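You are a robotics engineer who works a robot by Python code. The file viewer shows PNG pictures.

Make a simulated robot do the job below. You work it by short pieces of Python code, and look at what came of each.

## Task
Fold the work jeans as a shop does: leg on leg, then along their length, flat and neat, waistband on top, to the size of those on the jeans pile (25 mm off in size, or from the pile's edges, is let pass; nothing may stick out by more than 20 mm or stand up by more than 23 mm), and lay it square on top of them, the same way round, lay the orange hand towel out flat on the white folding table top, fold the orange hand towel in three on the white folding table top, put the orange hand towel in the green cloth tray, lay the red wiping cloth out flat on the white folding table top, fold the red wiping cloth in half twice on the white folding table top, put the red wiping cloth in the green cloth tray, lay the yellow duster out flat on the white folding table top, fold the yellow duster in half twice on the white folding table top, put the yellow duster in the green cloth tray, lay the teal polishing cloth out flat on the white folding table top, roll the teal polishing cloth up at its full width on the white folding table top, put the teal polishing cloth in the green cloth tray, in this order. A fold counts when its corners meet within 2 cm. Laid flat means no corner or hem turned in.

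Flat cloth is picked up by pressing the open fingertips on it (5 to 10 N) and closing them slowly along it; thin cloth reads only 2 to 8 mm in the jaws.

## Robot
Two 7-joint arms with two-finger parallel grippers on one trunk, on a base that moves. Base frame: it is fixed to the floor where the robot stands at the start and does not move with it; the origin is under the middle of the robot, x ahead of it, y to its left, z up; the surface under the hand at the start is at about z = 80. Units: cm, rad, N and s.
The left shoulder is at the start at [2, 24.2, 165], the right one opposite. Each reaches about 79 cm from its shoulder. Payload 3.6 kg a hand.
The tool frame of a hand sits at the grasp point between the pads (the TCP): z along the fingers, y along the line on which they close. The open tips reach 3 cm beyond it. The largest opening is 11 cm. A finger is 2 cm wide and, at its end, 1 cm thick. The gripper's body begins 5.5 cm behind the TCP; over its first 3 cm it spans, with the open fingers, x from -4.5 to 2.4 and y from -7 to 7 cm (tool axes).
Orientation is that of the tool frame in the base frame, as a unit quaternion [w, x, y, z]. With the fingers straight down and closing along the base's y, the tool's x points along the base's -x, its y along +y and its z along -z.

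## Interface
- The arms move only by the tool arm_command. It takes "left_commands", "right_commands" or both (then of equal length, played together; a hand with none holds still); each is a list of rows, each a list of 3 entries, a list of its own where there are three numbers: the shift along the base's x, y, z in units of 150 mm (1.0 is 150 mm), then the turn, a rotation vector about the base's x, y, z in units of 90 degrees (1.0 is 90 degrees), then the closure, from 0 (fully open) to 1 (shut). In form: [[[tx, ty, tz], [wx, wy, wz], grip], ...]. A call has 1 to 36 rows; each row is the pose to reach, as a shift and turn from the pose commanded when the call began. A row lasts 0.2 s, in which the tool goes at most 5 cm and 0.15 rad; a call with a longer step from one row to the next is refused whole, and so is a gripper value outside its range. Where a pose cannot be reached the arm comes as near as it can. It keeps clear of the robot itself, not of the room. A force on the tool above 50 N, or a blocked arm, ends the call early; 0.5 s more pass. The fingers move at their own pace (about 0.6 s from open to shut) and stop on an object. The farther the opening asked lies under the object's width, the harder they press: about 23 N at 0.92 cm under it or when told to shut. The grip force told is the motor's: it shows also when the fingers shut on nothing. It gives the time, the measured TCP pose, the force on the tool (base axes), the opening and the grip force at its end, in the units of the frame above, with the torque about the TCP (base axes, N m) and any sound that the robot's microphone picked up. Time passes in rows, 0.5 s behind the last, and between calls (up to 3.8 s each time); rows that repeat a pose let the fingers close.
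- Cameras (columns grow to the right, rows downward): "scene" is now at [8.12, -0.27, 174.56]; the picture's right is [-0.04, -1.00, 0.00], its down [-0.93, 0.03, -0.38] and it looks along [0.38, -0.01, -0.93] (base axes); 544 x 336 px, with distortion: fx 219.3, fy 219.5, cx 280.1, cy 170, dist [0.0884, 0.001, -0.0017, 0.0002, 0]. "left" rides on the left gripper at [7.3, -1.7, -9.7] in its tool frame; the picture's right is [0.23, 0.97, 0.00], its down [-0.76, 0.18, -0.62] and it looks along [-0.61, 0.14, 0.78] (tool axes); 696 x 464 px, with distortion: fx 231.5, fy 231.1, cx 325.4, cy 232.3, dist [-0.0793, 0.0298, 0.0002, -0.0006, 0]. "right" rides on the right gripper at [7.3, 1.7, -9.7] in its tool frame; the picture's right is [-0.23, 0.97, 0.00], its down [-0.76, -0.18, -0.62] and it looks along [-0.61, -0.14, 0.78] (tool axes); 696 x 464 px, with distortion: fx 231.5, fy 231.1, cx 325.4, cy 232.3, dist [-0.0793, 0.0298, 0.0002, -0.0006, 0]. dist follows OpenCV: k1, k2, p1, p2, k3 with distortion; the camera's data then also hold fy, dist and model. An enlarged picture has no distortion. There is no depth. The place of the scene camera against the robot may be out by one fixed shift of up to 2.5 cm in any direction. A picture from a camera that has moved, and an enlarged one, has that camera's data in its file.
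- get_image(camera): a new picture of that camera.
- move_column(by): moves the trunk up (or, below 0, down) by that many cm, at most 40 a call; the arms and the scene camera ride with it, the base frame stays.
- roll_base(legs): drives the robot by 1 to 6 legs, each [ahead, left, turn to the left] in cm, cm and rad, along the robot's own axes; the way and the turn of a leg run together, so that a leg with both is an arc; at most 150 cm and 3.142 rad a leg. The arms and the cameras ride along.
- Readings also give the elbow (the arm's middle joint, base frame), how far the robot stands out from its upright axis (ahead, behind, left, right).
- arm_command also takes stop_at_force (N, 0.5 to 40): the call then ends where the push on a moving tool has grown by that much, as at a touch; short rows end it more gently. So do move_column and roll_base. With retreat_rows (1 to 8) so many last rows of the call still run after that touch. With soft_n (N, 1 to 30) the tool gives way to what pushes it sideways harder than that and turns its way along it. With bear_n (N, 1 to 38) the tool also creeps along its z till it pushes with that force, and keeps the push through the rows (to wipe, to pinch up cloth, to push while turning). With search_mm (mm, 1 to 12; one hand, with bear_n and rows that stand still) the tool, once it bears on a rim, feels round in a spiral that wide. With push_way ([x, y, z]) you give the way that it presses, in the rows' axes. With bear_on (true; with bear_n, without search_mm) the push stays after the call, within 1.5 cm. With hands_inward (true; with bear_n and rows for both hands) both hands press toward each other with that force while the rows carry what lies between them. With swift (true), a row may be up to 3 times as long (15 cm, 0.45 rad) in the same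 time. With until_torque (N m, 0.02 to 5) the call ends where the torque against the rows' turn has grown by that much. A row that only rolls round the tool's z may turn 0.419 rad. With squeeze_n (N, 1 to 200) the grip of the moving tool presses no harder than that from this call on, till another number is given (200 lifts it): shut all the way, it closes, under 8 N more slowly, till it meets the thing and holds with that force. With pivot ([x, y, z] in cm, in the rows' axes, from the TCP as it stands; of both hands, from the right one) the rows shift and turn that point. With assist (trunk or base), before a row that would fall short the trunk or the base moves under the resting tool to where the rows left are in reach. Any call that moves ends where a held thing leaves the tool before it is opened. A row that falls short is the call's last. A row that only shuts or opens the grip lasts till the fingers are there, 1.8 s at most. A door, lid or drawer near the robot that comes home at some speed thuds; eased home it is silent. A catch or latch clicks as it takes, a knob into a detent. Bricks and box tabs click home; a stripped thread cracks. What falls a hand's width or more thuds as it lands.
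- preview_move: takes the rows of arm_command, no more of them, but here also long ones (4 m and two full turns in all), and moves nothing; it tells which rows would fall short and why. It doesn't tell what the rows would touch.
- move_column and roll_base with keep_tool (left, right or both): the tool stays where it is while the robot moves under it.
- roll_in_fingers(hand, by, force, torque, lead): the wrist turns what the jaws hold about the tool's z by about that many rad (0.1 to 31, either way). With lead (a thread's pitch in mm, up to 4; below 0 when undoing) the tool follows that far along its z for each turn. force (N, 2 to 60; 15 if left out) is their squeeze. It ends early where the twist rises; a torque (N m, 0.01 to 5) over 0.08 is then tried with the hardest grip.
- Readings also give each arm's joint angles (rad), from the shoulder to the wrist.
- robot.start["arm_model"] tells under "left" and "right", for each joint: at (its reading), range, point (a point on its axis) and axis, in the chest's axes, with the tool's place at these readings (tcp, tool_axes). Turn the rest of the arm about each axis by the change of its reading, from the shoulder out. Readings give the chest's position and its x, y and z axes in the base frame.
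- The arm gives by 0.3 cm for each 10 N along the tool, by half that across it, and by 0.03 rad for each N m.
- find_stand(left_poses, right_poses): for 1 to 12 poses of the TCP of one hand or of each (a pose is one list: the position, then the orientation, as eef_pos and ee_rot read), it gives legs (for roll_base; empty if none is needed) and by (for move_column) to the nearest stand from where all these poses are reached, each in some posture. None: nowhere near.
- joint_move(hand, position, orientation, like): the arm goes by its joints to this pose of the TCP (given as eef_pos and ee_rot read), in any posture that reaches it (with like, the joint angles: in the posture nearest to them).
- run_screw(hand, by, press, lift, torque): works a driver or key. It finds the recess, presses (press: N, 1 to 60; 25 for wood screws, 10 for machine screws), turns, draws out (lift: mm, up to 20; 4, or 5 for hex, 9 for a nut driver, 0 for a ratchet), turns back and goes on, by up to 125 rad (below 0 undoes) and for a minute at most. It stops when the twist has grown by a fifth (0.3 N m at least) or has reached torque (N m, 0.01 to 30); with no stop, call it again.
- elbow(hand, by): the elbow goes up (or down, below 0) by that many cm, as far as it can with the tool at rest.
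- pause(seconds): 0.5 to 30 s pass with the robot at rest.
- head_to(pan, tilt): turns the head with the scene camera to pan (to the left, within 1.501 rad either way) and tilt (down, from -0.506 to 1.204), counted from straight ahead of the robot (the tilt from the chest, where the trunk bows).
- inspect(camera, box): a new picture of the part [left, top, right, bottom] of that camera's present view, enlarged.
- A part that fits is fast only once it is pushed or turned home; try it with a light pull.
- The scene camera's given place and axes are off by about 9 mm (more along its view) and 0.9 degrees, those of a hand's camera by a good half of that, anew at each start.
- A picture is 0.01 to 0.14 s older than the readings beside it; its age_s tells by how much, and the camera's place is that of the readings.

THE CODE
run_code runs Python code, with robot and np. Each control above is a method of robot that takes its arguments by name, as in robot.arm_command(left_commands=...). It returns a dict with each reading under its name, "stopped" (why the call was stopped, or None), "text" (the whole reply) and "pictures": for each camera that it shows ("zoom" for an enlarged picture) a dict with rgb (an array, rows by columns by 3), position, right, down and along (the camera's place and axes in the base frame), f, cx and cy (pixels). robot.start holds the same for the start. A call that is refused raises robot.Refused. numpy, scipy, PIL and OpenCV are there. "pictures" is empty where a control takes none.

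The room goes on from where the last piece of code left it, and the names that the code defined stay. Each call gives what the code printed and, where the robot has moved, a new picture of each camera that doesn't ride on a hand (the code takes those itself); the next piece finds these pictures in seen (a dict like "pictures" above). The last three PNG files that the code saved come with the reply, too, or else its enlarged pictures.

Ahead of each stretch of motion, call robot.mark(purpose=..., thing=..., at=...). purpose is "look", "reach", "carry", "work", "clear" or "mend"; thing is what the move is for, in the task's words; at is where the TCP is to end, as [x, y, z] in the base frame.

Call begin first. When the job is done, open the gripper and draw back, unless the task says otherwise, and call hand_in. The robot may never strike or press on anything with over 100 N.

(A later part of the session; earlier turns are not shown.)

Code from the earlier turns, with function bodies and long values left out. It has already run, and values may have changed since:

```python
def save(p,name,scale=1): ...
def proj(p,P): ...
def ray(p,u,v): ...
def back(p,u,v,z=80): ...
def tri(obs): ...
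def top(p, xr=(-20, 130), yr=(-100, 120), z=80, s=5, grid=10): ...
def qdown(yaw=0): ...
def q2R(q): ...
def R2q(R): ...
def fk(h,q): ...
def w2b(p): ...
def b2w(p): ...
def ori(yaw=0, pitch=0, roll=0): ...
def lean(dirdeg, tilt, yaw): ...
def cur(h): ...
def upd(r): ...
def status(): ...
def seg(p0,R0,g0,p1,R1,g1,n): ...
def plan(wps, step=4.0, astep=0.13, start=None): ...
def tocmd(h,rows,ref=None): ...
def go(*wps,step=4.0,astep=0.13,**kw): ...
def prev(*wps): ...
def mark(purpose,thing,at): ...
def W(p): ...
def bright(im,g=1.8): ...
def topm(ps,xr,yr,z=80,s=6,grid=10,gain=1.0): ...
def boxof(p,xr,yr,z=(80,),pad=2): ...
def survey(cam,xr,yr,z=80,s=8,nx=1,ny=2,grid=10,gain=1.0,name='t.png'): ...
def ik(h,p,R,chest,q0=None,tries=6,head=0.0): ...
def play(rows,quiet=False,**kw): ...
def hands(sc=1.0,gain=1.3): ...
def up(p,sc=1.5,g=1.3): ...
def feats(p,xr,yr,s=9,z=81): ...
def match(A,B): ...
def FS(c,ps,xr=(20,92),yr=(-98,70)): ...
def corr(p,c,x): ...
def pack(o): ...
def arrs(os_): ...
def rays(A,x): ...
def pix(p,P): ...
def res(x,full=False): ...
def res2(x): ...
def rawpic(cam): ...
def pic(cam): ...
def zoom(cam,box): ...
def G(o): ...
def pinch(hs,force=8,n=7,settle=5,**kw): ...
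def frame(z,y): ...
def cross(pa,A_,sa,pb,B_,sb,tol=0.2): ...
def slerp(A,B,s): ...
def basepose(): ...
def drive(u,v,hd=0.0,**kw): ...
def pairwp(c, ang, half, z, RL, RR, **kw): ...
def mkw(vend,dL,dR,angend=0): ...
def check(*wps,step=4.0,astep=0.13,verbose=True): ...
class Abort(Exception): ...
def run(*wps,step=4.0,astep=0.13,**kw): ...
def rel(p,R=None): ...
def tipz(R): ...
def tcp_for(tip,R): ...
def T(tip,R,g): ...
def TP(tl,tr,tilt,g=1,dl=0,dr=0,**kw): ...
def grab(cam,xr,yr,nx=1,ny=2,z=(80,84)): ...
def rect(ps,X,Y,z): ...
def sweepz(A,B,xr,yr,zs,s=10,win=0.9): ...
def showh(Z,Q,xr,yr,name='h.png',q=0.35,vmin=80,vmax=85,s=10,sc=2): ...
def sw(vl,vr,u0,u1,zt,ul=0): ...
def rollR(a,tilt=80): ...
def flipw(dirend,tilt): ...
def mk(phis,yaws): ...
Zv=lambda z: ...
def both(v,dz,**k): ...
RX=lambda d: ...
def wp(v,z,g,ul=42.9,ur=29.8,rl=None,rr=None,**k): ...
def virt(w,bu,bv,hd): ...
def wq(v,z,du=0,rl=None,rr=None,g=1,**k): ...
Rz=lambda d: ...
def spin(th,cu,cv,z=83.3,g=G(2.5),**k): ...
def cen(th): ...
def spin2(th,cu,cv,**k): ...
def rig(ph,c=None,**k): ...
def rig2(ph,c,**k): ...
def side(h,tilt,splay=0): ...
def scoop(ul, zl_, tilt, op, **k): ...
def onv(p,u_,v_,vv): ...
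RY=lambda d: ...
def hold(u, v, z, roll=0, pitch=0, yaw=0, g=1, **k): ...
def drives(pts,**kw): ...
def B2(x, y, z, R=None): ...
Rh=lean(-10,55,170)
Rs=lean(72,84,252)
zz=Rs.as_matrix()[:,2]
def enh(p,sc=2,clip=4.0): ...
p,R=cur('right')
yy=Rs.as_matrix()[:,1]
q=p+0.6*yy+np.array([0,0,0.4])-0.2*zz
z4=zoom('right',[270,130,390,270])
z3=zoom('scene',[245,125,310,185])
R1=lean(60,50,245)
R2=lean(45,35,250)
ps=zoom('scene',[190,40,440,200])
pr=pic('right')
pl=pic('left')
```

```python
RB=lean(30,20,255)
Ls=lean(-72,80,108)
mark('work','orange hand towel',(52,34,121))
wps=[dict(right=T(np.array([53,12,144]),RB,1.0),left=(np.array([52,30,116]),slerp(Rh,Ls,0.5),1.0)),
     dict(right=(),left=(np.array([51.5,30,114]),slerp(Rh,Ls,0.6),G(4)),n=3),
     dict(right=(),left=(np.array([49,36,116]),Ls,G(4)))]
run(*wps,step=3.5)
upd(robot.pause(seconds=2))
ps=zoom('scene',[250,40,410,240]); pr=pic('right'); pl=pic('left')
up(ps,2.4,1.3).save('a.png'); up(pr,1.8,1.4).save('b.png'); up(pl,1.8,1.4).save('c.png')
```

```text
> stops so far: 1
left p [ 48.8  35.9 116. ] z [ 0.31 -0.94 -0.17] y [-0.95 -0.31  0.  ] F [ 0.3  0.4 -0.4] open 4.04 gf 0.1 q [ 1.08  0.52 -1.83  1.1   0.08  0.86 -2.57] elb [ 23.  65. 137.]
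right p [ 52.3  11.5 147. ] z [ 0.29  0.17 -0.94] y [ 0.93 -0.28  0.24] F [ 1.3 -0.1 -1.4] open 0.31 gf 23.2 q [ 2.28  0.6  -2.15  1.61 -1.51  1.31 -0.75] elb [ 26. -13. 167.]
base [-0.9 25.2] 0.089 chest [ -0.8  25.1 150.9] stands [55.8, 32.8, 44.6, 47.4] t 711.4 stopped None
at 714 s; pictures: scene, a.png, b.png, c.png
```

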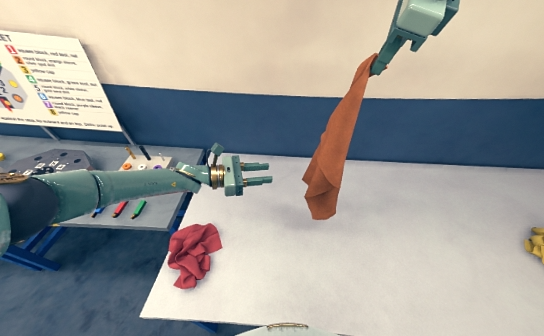

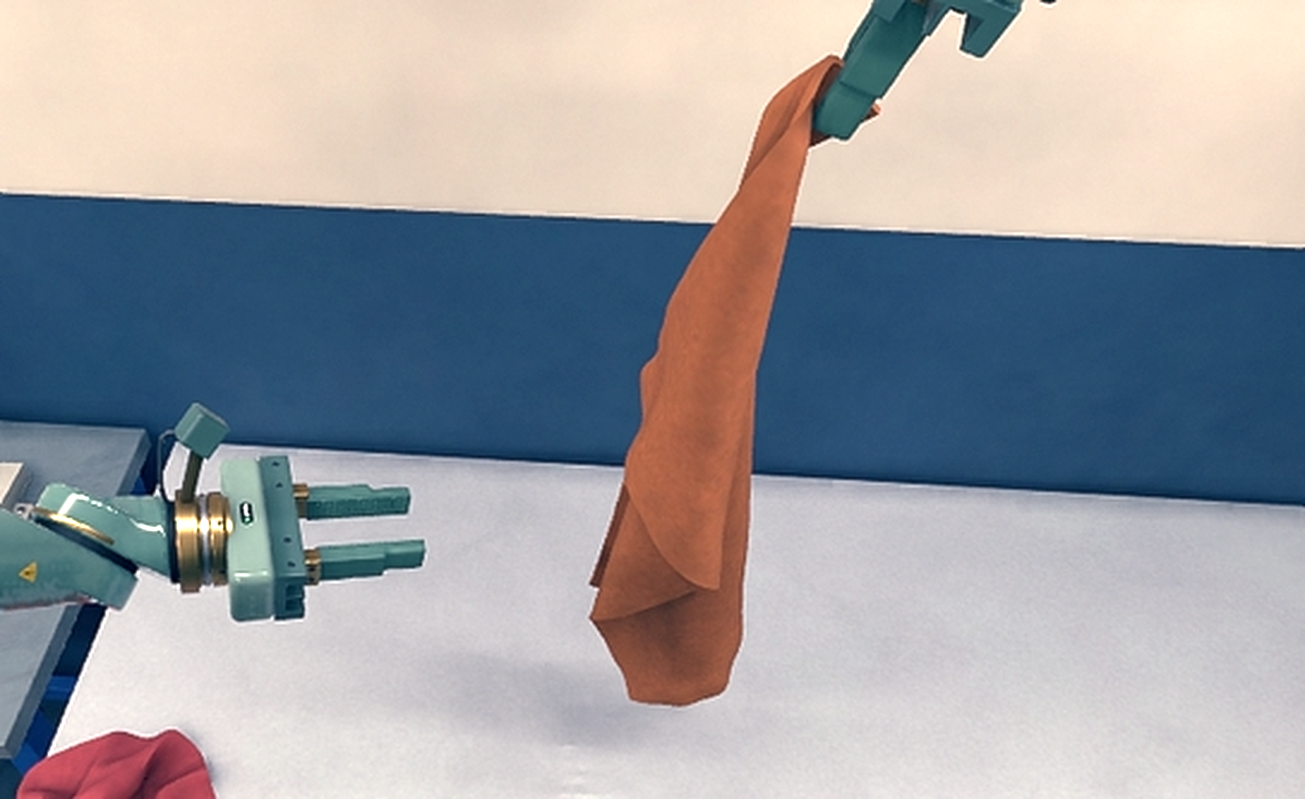

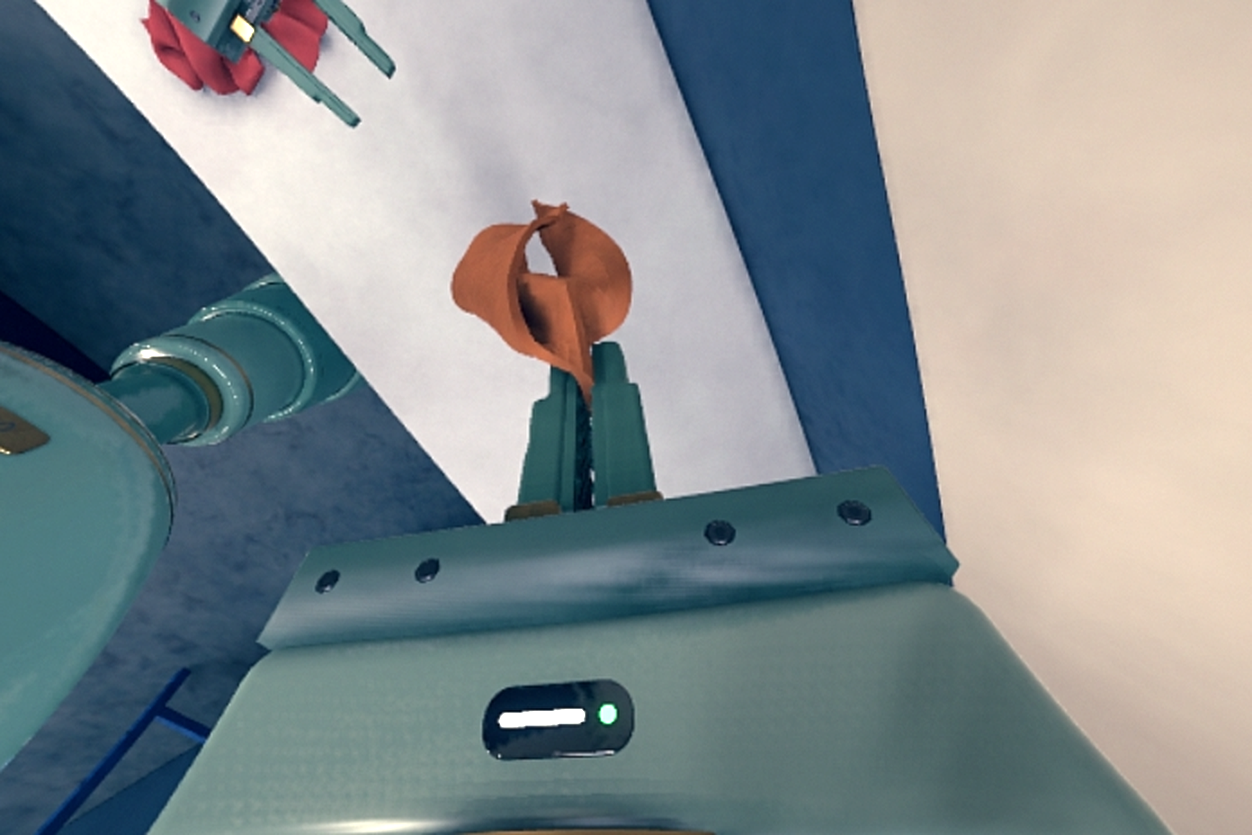

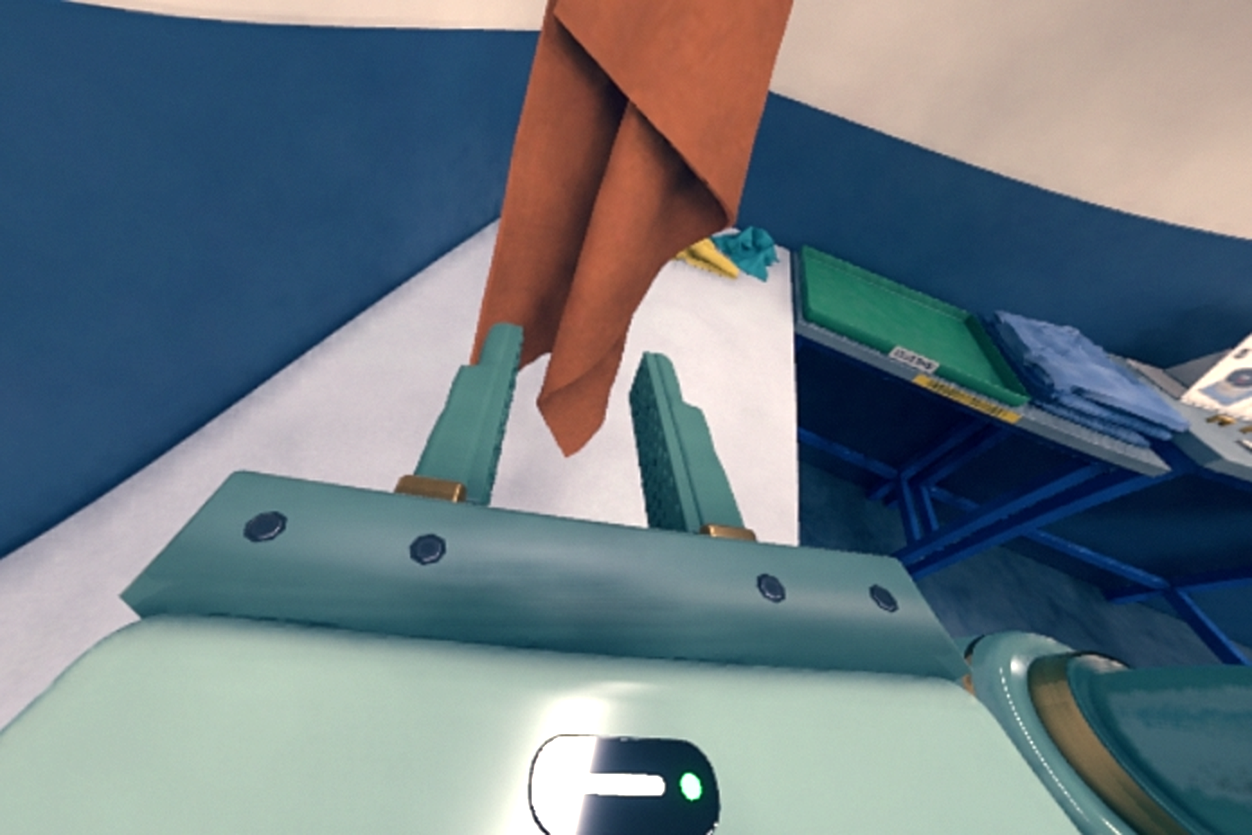

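```python
zl=zoom('left',[260,0,440,120]); zs=zoom('scene',[285,120,365,200]); zr=zoom('right',[240,90,360,200])
enh(zl,2,3).save('a.png'); enh(zs,2.2,3).save('b.png'); enh(zr,2,3).save('c.png')
```

```text
at 719 s; pictures: a.png, b.png, c.png
```

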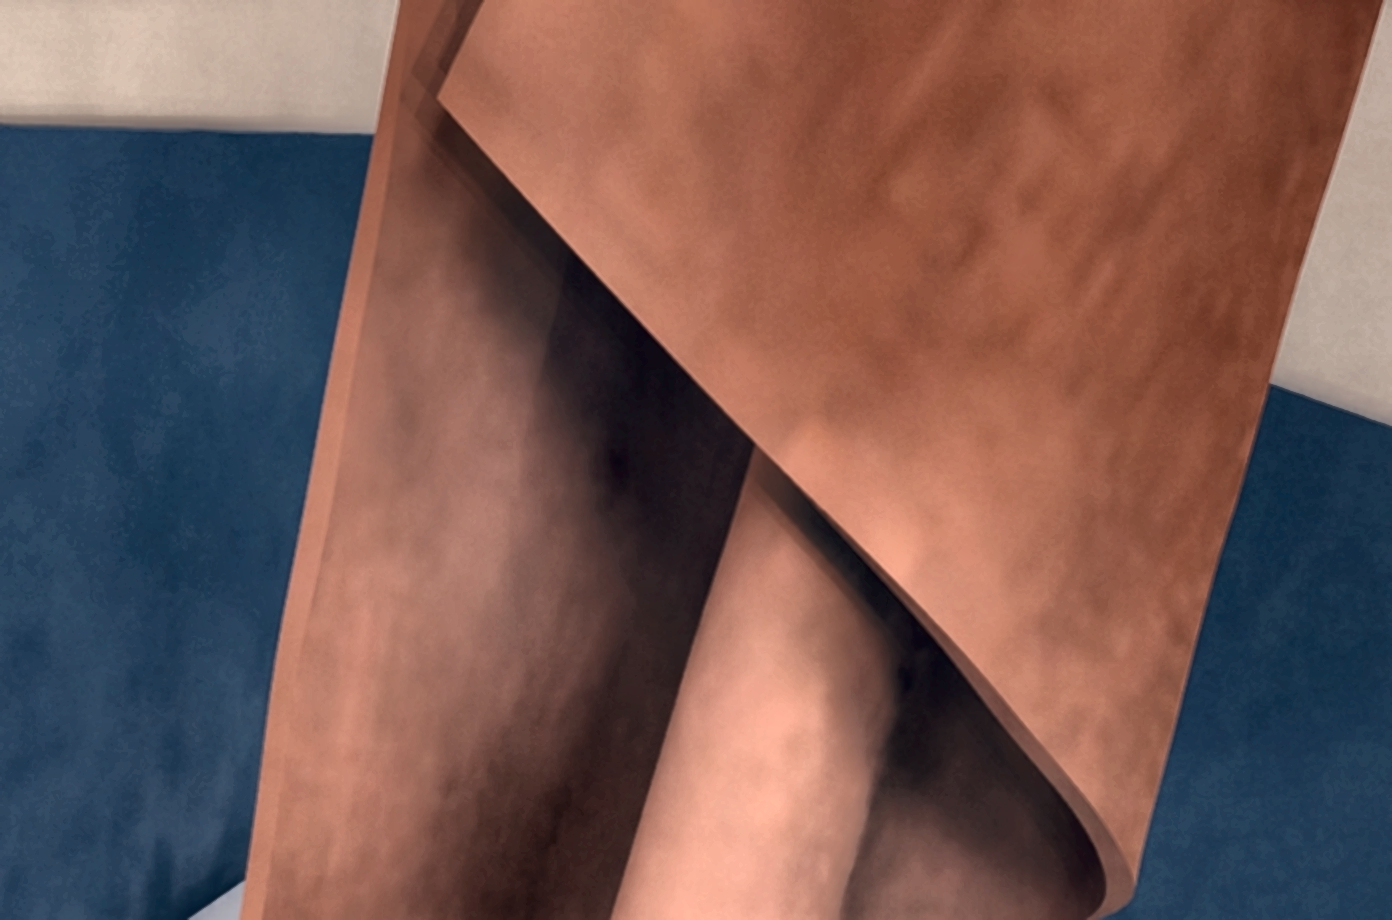

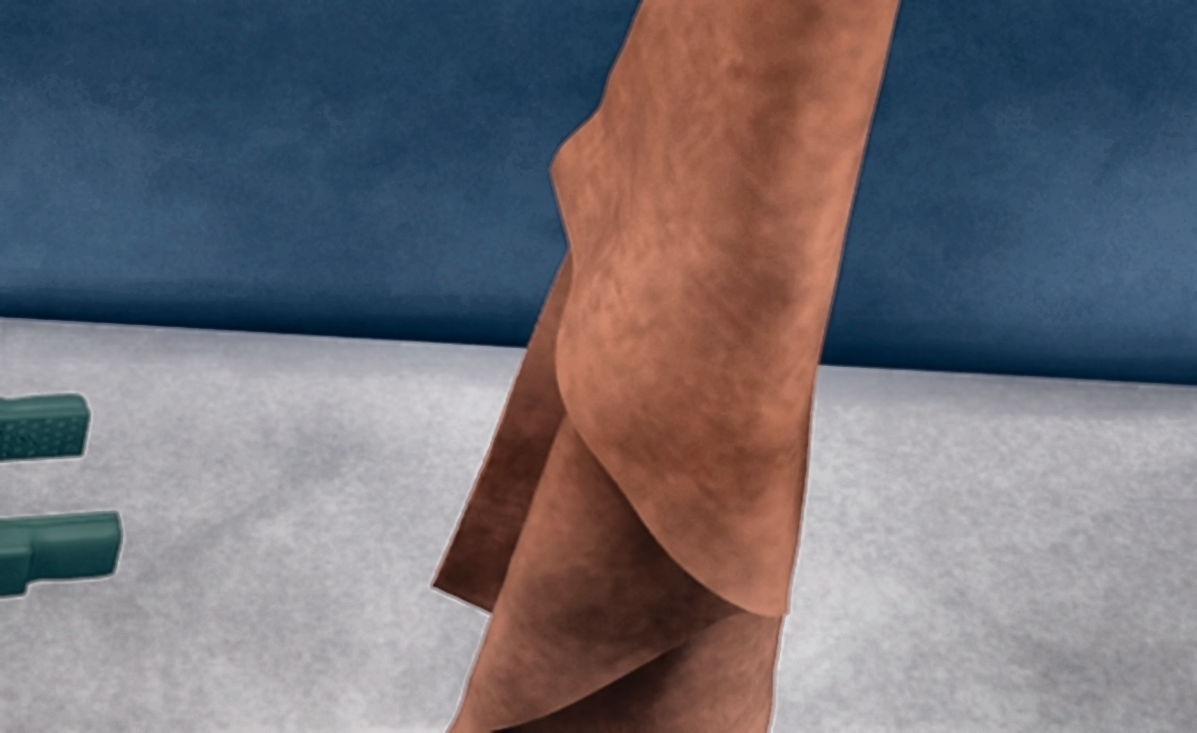

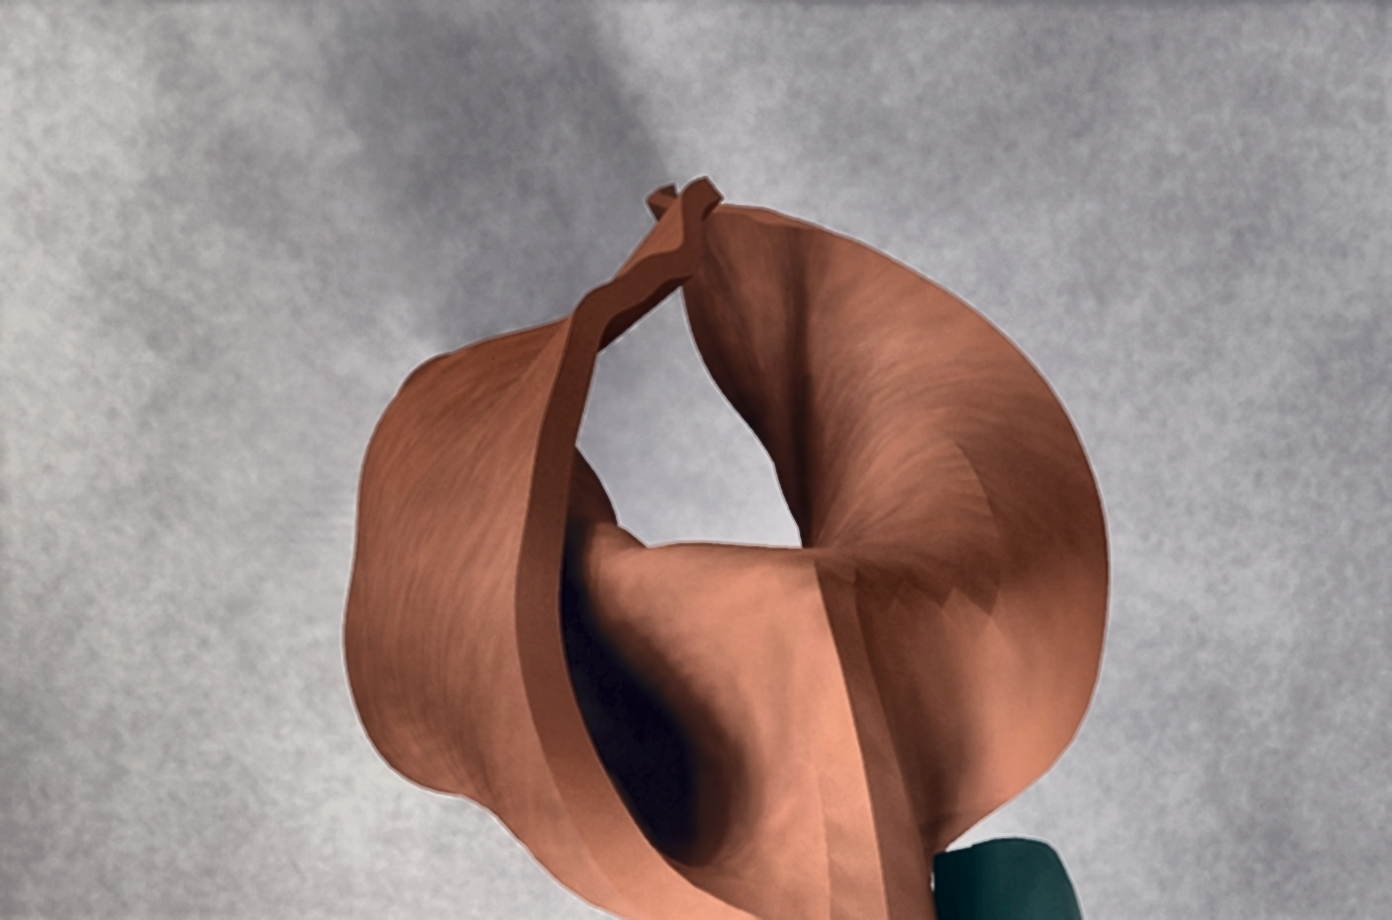

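```python
zl=zoom('left',[260,0,440,120]); zs=zoom('scene',[285,120,365,200]); zr=zoom('right',[240,90,360,200])
A={'D':(438,97),'Dup':(483,2),'m1':(600,280),'m2':(755,445),'m3':(950,660),'U':(1135,885),'h1':(385,100),'h2':(300,560)}
Rr={'tip':(712,186),'tipb':(660,195),'k1':(690,265),'k2':(590,300),'L1':(560,322),'L2':(420,365),'L3':(350,620)}
S={'bump':(552,172),'b0':(602,108),'b1':(570,248),'b2':(558,360),'b3':(572,415),'U':(788,612),'C':(433,585)}
cross(zl,A,2,zr,Rr,2,0.6); print(); cross(zl,A,2,zs,S,2.2,0.8); print(); cross(zr,Rr,2,zs,S,2.2,0.6)
M=lambda p:None
print(cur('right')[0]+3*cur('right')[1].as_matrix()[:,2])
```

```text
D [('tip', [57.3, 19.1, 123.0], 0.15), ('tipb', [56.8, 19.5, 123.0], 0.5)]
Dup [('tip', [57.1, 19.0, 123.9], 0.04), ('tipb', [56.6, 19.4, 123.9], 0.38)]
m1 [('k1', [55.9, 18.1, 121.9], 0.44), ('k2', [54.8, 18.7, 122.0], 0.41)]
m2 [('L1', [53.4, 18.5, 121.0], 0.45)]
m3 []
U [('L3', [46.5, 16.1, 117.1], 0.49)]
h1 [('tip', [57.6, 19.2, 122.8], 0.44)]
h2 [('tip', [58.1, 19.4, 118.2], 0.31)]

D [('bump', [57.2, 19.5, 123.0], 0.14), ('b0', [58.5, 17.9, 123.5], 0.74)]
Dup [('bump', [56.7, 19.6, 123.7], 0.32), ('b0', [57.9, 18.0, 124.3], 0.52)]
m1 [('b1', [55.1, 18.8, 121.9], 0.17)]
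m2 [('b2', [52.3, 19.1, 120.6], 0.71)]
m3 [('b3', [49.7, 18.7, 119.7], 0.13)]
U [('U', [45.7, 12.0, 116.1], 0.02)]
h1 [('bump', [57.8, 19.4, 122.7], 0.28), ('b0', [59.1, 17.8, 123.2], 0.59)]
h2 [('b1', [59.1, 18.1, 117.9], 0.07)]

tip [('bump', [57.3, 19.2, 122.7], 0.19), ('b0', [56.7, 18.6, 125.9], 0.24), ('b1', [57.5, 18.8, 119.6], 0.44), ('C', [60.6, 20.6, 97.2], 0.06)]
tipb [('bump', [56.3, 19.4, 123.6], 0.14), ('b0', [55.9, 18.8, 126.6], 0.28), ('b1', [56.4, 19.0, 120.5], 0.48), ('C', [58.8, 20.9, 99.5], 0.02)]
k1 [('b0', [55.9, 18.3, 126.4], 0.25), ('b1', [56.5, 18.4, 120.3], 0.14), ('b2', [57.0, 18.3, 114.8], 0.18)]
k2 [('b0', [54.2, 18.6, 127.8], 0.27), ('b1', [54.5, 18.7, 122.2], 0.17), ('b2', [54.7, 18.7, 117.1], 0.13)]
L1 [('b0', [53.6, 18.6, 128.2], 0.35), ('b1', [53.8, 18.8, 122.7], 0.27), ('b2', [53.9, 18.7, 117.9], 0.02), ('b3', [53.9, 18.4, 115.5], 0.48)]
L2 [('b0', [51.5, 19.0, 129.9], 0.33), ('b1', [51.4, 19.2, 125.0], 0.25), ('b2', [51.2, 19.2, 120.7], 0.01), ('b3', [51.0, 18.9, 118.6], 0.44)]
L3 []
[ 53.13498715  12.04191143 144.12814159]
at 722 s; pictures: 1337_zoom.png, 1338_zoom.png, 1339_zoom.png
```

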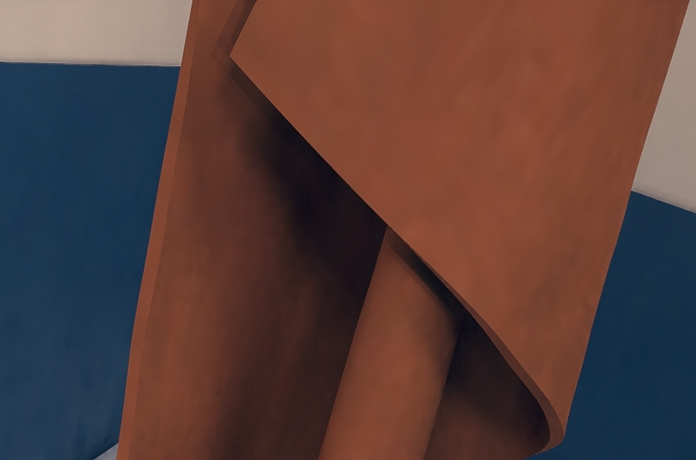

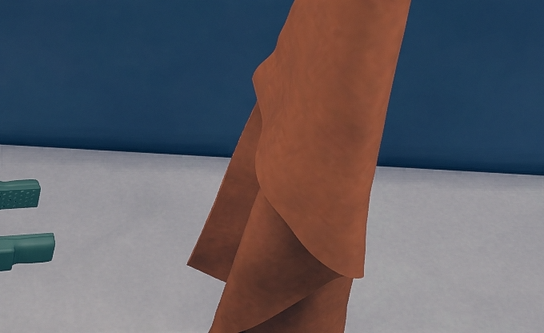

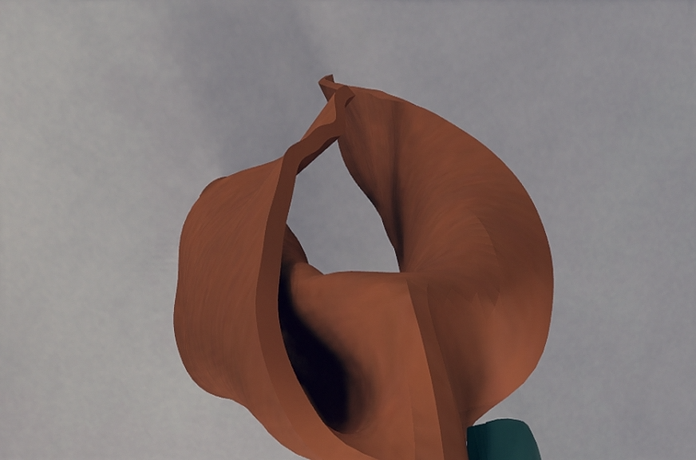

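```python
mark('reach','orange hand towel',(58,22,101))
upd(robot.move_column(by=-14,keep_tool='right')); status()
zl=zoom('left',[230,40,440,230]); zs=zoom('scene',[270,110,380,220]); zr=zoom('right',[240,90,360,200])
enh(zl,2,3).save('a.png'); enh(zs,2.2,3).save('b.png'); enh(zr,2,3).save('c.png')
```

```text
left p [ 48.9  36.  102. ] z [ 0.31 -0.94 -0.17] y [-0.95 -0.31  0.  ] F [-0.6  1.1  0.7] open 4.04 gf 0.1 q [ 0.77  0.53 -1.18  1.15 -0.72  0.87 -2.13] elb [ 19.  65. 117.]
right p [ 52.2  11.6 147. ] z [ 0.29  0.17 -0.94] y [ 0.93 -0.28  0.24] F [ 0.8 -0.1 -0.5] open 0.31 gf 22.7 q [ 2.5   0.48 -2.12  1.32 -1.4   1.67 -1.06] elb [ 25.  -9. 158.]
base [-0.9 25.2] 0.089 chest [  0.5  25.  137. ] stands [55.8, 32.8, 45.2, 44.4] t 725.1 stopped None
at 725 s; pictures: scene, a.png, b.png, c.png
```

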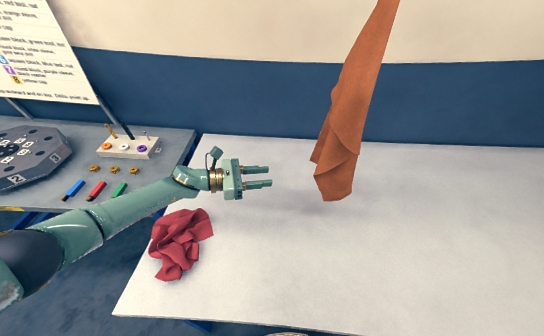

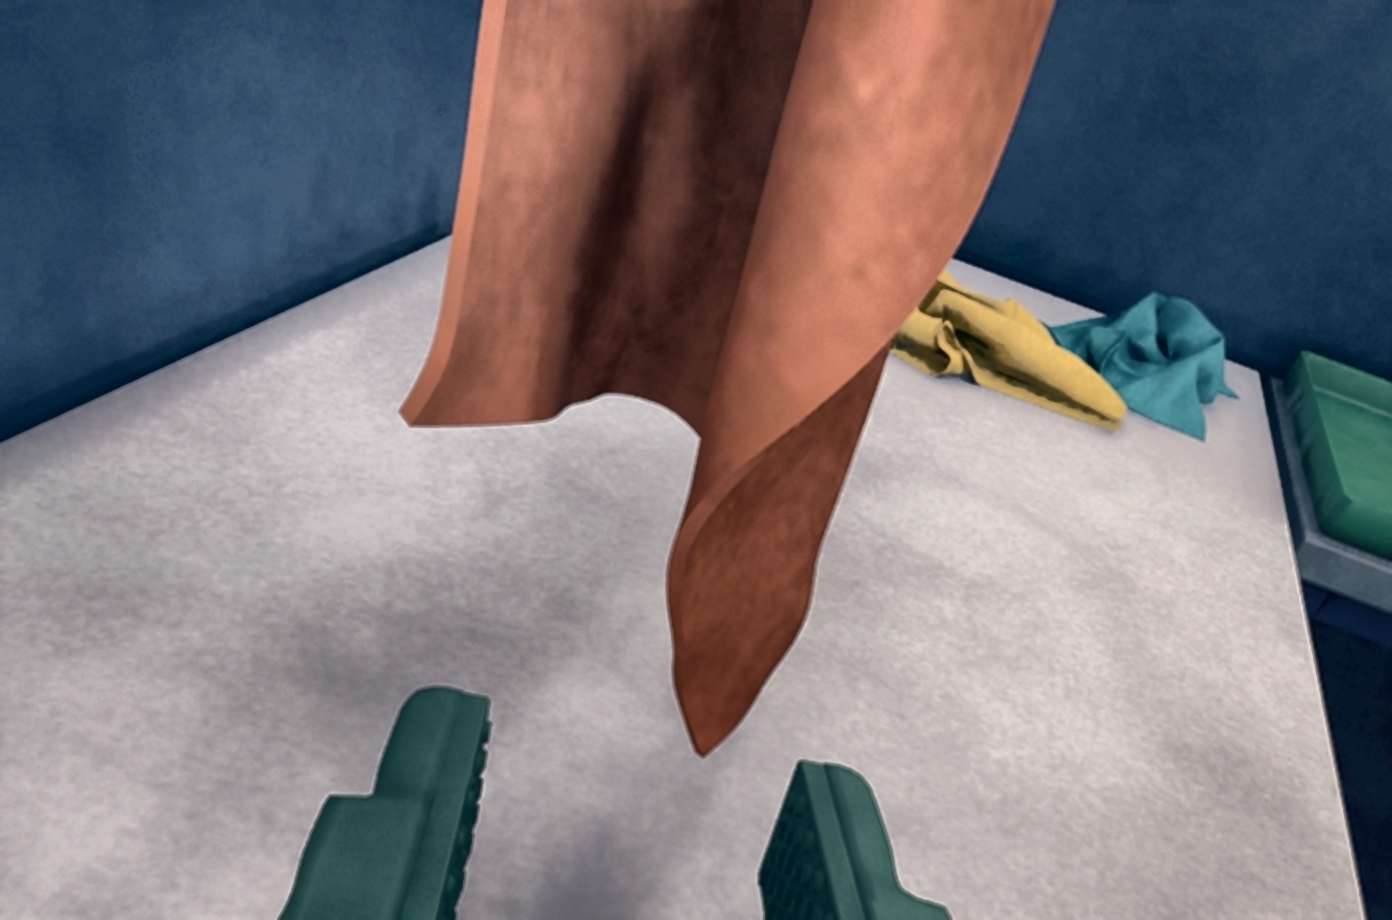

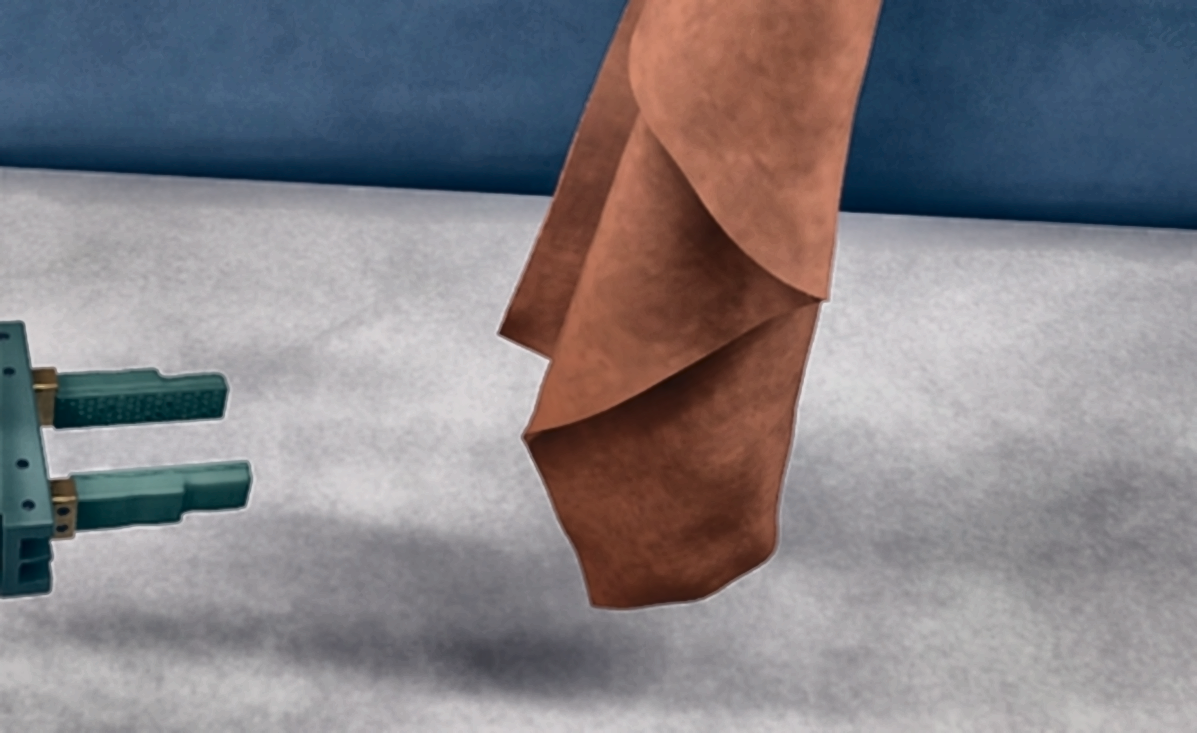

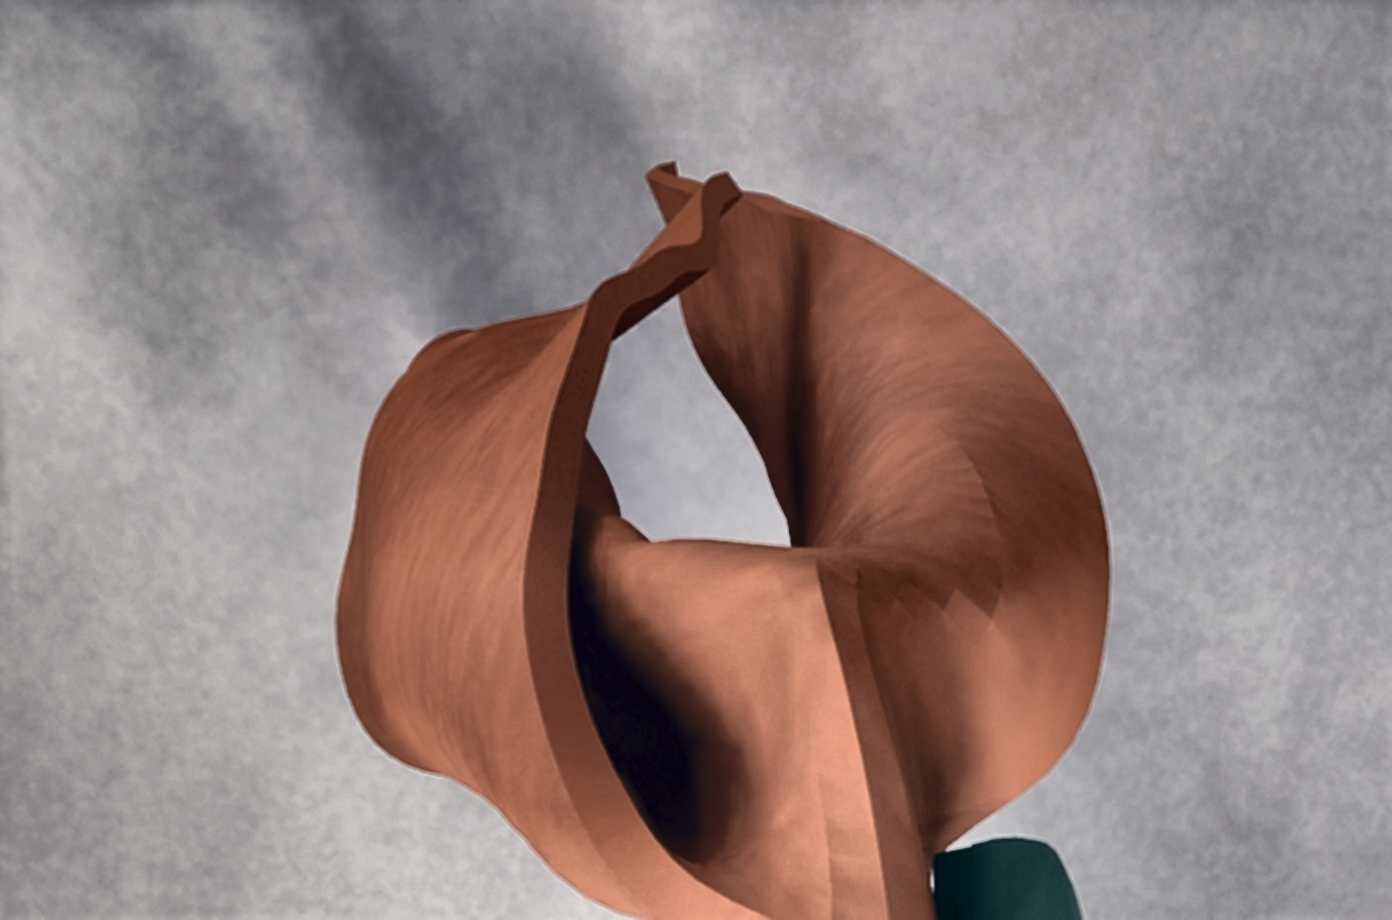

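```python
print(tri([(zl,405/2,418/2),(zs,500/2.2,333/2.2)]))
print(tri([(zl,405/2,418/2),(zr,676/2,166/2)]))
cross(zl,{'h1':(445,330),'h2':(468,200),'h3':(490,20),'b1':(480,425),'b2':(550,420),'b3':(610,394)},2,zs,{'s1':(520,290),'s2':(550,200),'s3':(590,90),'l1':(525,347),'l2':(548,358)},2.2,0.5)
for d in (-72,-80,-88):
  for tl in (65,75):
    Lc=lean(d,tl,180+d)
    print(d,tl,check(dict(left=T(np.array([56.5,27,100.5]),Lc,G(4))),dict(left=T(np.array([58.5,18,99]),Lc,G(4)))))
```

```text
(array([59.58360699, 21.35495219, 99.0947629 ]), [np.float64(0.18206318284831827), np.float64(0.1820631828483264)])
(array([59.68262224, 21.36923021, 99.22911454]), [np.float64(0.023032708478080772), np.float64(0.02303270847809578)])
h1 [('s1', [59.5, 20.7, 101.4], 0.36)]
h2 [('s1', [58.4, 21.0, 103.6], 0.46)]
h3 [('s2', [59.4, 19.9, 106.9], 0.46)]
b1 [('l1', [58.4, 20.2, 99.2], 0.03), ('l2', [58.7, 19.0, 98.4], 0.18)]
b2 [('l1', [56.8, 20.4, 100.3], 0.4), ('l2', [57.1, 19.2, 99.6], 0.21)]
b3 [('l1', [55.5, 20.6, 101.5], 0.5), ('l2', [55.7, 19.5, 100.9], 0.32)]
PREVIEW(6 rows): left hand would fall short: row 6 (row 6: the arm is stretched; short by 1.1 cm and 0.0 rad; the last pose is in reach with the trunk moved by -10.0 cm; with assist the robot looks for a place from which the rows are in reach)
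-72 65 False
PREVIEW(6 rows): left hand would fall short: row 5, 6 (row 5: the arm is stretched; short by 1.2 cm and 0.0 rad; the last pose is in reach with the trunk moved by -10.0 cm; with assist the robot looks for a place from which the rows are in reach)
-72 75 False
PREVIEW(6 rows): left hand would fall short: row 4, 5, 6 (row 4: the arm is stretched; short by 0.6 cm and 0.0 rad; the last pose is in reach with the trunk moved by -15.0 cm; with assist the robot looks for a place from which the rows are in reach)
-80 65 False
PREVIEW(6 rows): left hand would fall short: row 3, 4, 5, 6 (row 3: the arm is stretched; short by 0.8 cm and 0.017 rad; the last pose is in reach with the trunk moved by -15.0 cm; with assist the robot looks for a place from which the rows are in reach)
-80 75 False
PREVIEW(6 rows): left hand would fall short: row 3, 4, 5, 6 (row 3: the arm is stretched; short by 1.6 cm and 0.07 rad; the last pose is in reach with the trunk moved by -20.0 cm; with assist the robot looks for a place from which the rows are in reach)
-88 65 False
PREVIEW(6 rows): left hand would fall short: row 3, 4, 5, 6 (row 3: the arm is stretched; short by 2.9 cm and 0.087 rad; the last pose is in reach with the trunk moved by -20.0 cm; with assist the robot looks for a place from which the rows are in reach)
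-88 75 False
at 725 s; pictures: scene
```

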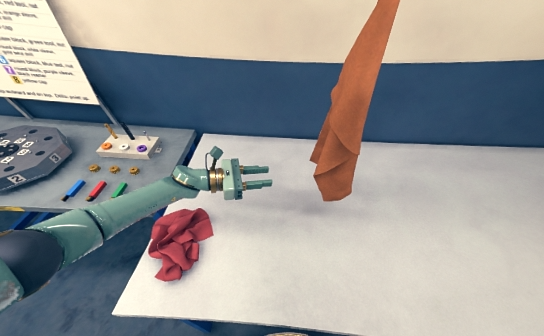

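```python
RB2=Rz(28)*RB
Lc=lean(-85,70,95)
tipB=np.array([51,11,144.1])
run(dict(right=T(tipB,RB2,1.0),left=T(np.array([51.8,31.5,102]),Lc,G(4)),n=10))
upd(robot.pause(seconds=3))
zl=zoom('left',[230,40,440,270]); zs=zoom('scene',[270,110,380,230]); zr=zoom('right',[240,90,360,200])
enh(zl,2,3).save('a.png'); enh(zs,2.2,3).save('b.png'); enh(zr,2,3).save('c.png')
```

```text
> stops so far: 1
left p [ 51.7  34.5 102.9] z [ 0.09 -0.94 -0.34] y [-1.   -0.09  0.  ] F [0.2 0.8 0.4] open 4.04 gf 0.0 q [ 1.02  0.38 -1.38  0.87 -0.9   1.16 -2.11] elb [ 25.  60. 121.]
right p [ 50.4  10.1 146.9] z [ 0.19  0.29 -0.94] y [0.95 0.19 0.25] F [-0.6  0.1 -0.1] open 0.29 gf 22.7 q [ 2.47  0.59 -2.06  1.34 -1.36  1.74 -1.6 ] elb [ 25. -12. 157.]
base [-0.9 25.2] 0.089 chest [  0.5  25.  137. ] stands [58.7, 32.8, 40.0, 47.0] t 727.9 stopped None
at 731 s; pictures: scene, a.png, b.png, c.png
```

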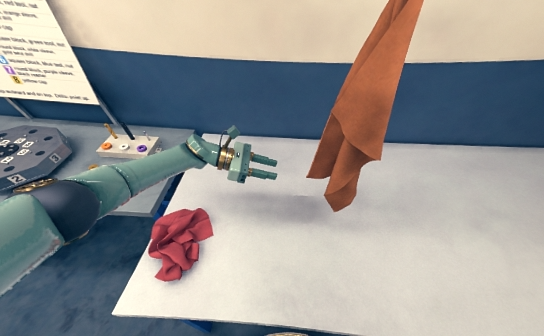

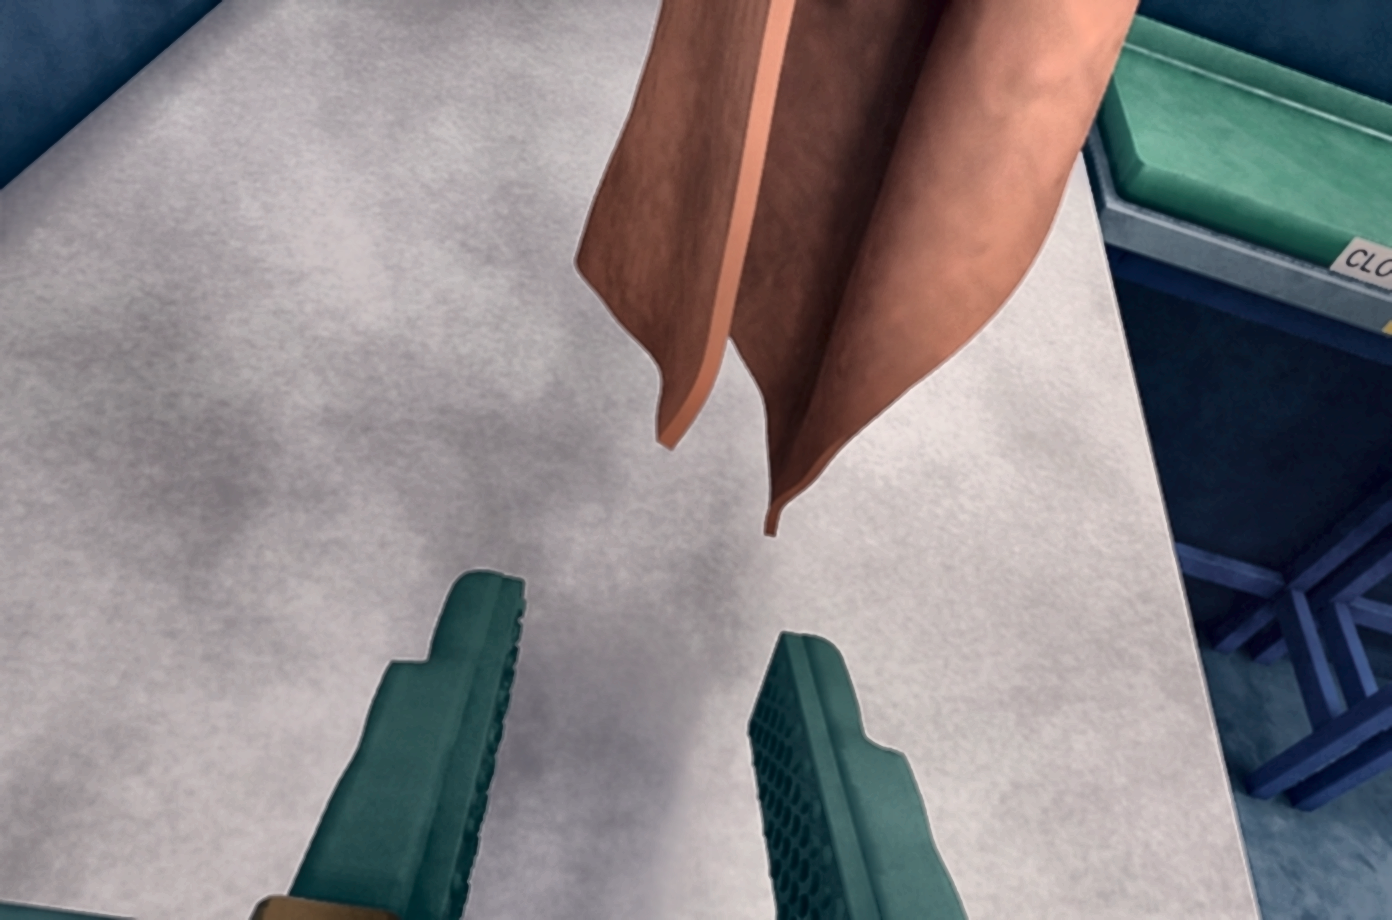

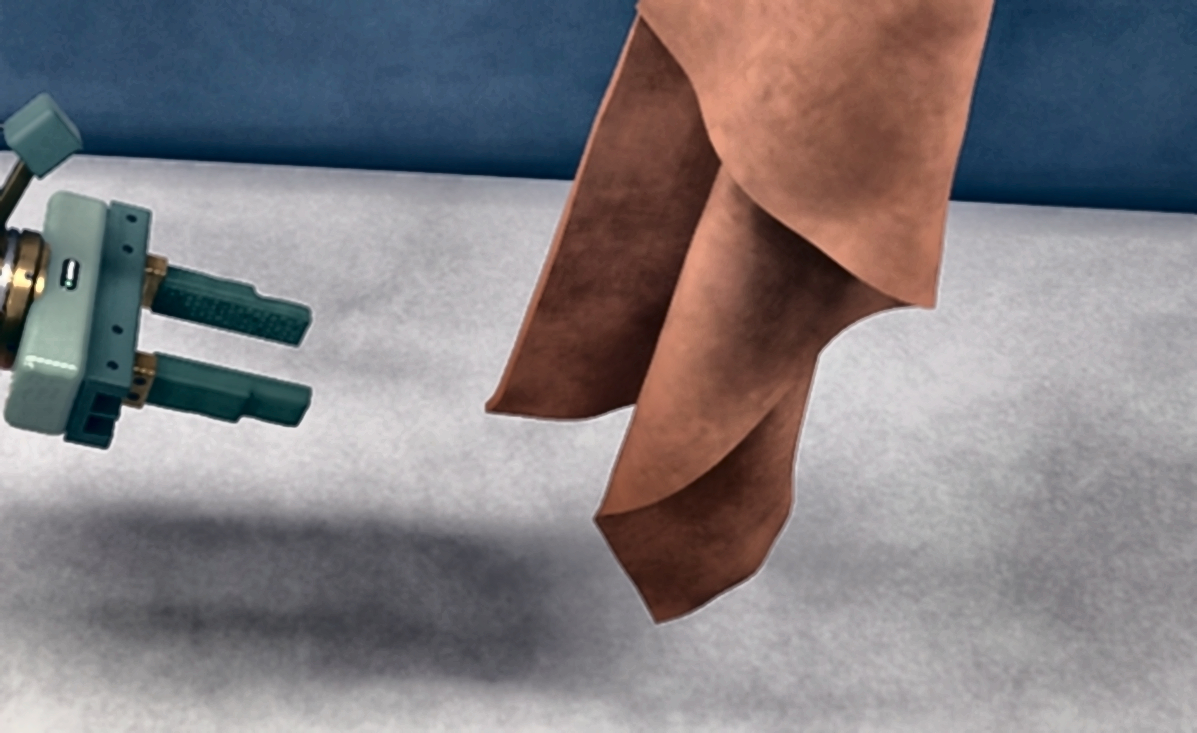

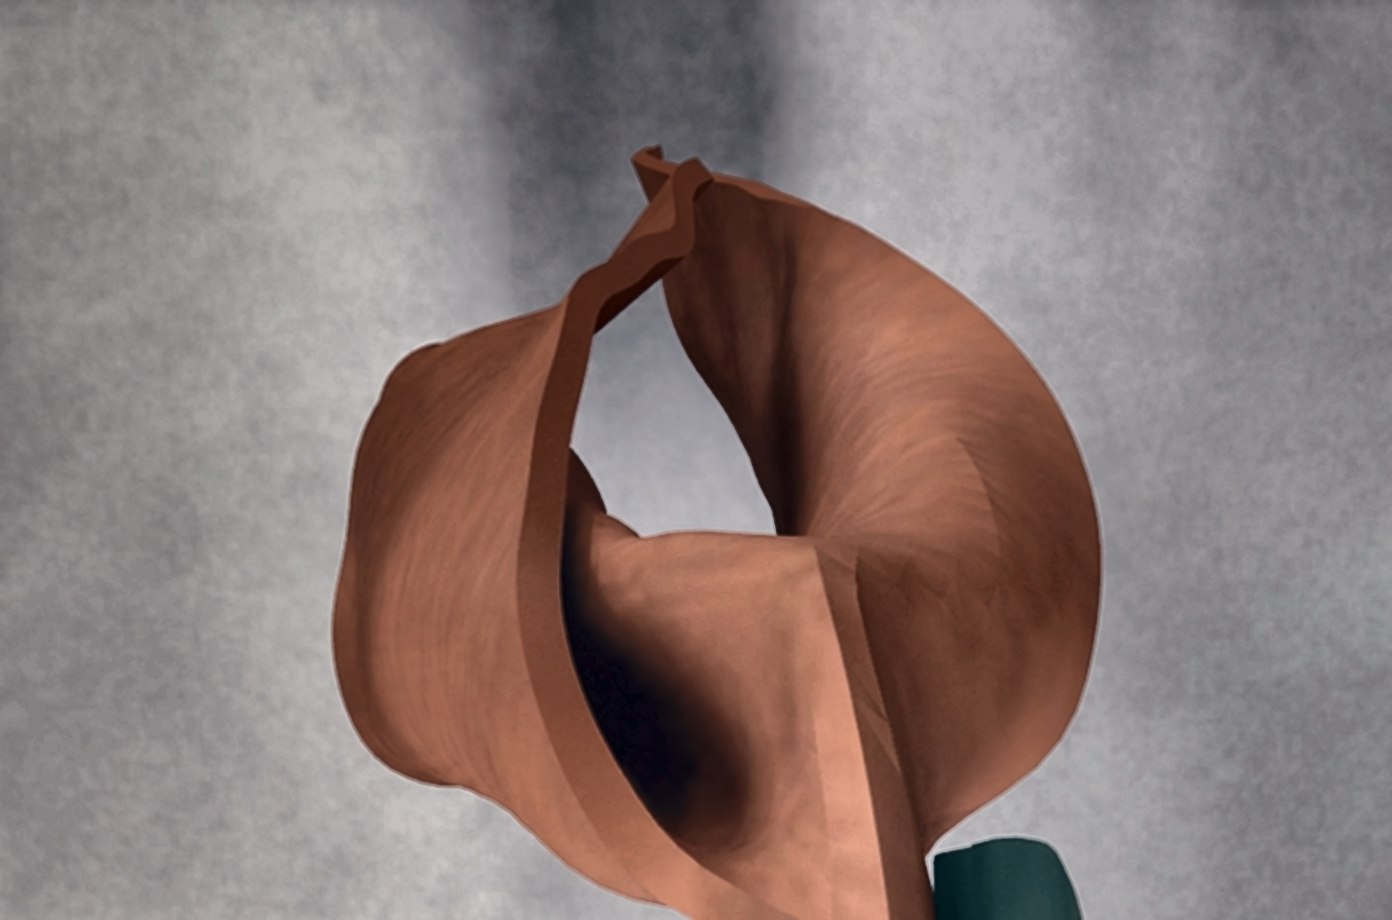

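```python
C,res=tri([(zl,665/2,445/2),(zs,487/2.2,408/2.2)]); print(C,res)
C2,res=tri([(zl,665/2,445/2),(zr,658/2,149/2)]); print(C2,res)
print(tri([(zl,660/2,375/2),(zs,585/2.2,420/2.2)]))
C=(C+C2)/2
Lc=lean(-90,70,90)
tip=C+np.array([-0.3,-2.3,0.7])
mark('reach','orange hand towel',tip)
run(dict(left=T(tip+np.array([0,4,1.3]),Lc,G(3.5))),dict(left=T(tip,Lc,G(3))),step=2.5)
zl=zoom('left',[250,120,400,280])
enh(zl,2,3).save('a.png')
```

```text
[52.35470767 22.44731552 98.99878926] [np.float64(0.02213629093702058), np.float64(0.022136290937039876)]
[52.33322484 22.46486517 99.029156  ] [np.float64(0.03668969388289), np.float64(0.036689693882874845)]
(array([53.01499171, 17.46882505, 97.56482928]), [np.float64(0.10621589065729899), np.float64(0.10621589065728763)])
  > stops so far: 1
left p [ 52.   23.1 100.8] z [-0.   -0.94 -0.34] y [-1.  0. -0.] F [-0.1  0.   0.4] open 3.06 gf 0.1 q [ 1.05 -0.09 -1.4   0.27 -0.94  1.36 -2.33] elb [ 27.  46. 121.]
right p [ 50.4  10.1 146.9] z [ 0.19  0.29 -0.94] y [0.95 0.19 0.25] F [-0.5 -0.5 -1.1] open 0.29 gf 22.9 q [ 2.47  0.59 -2.06  1.34 -1.36  1.74 -1.6 ] elb [ 25. -12. 157.]
base [-0.9 25.2] 0.089 chest [  0.5  25.1 137. ] stands [60.1, 32.8, 30.0, 47.0] t 733.0 stopped None
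at 733 s; pictures: scene, a.png
```

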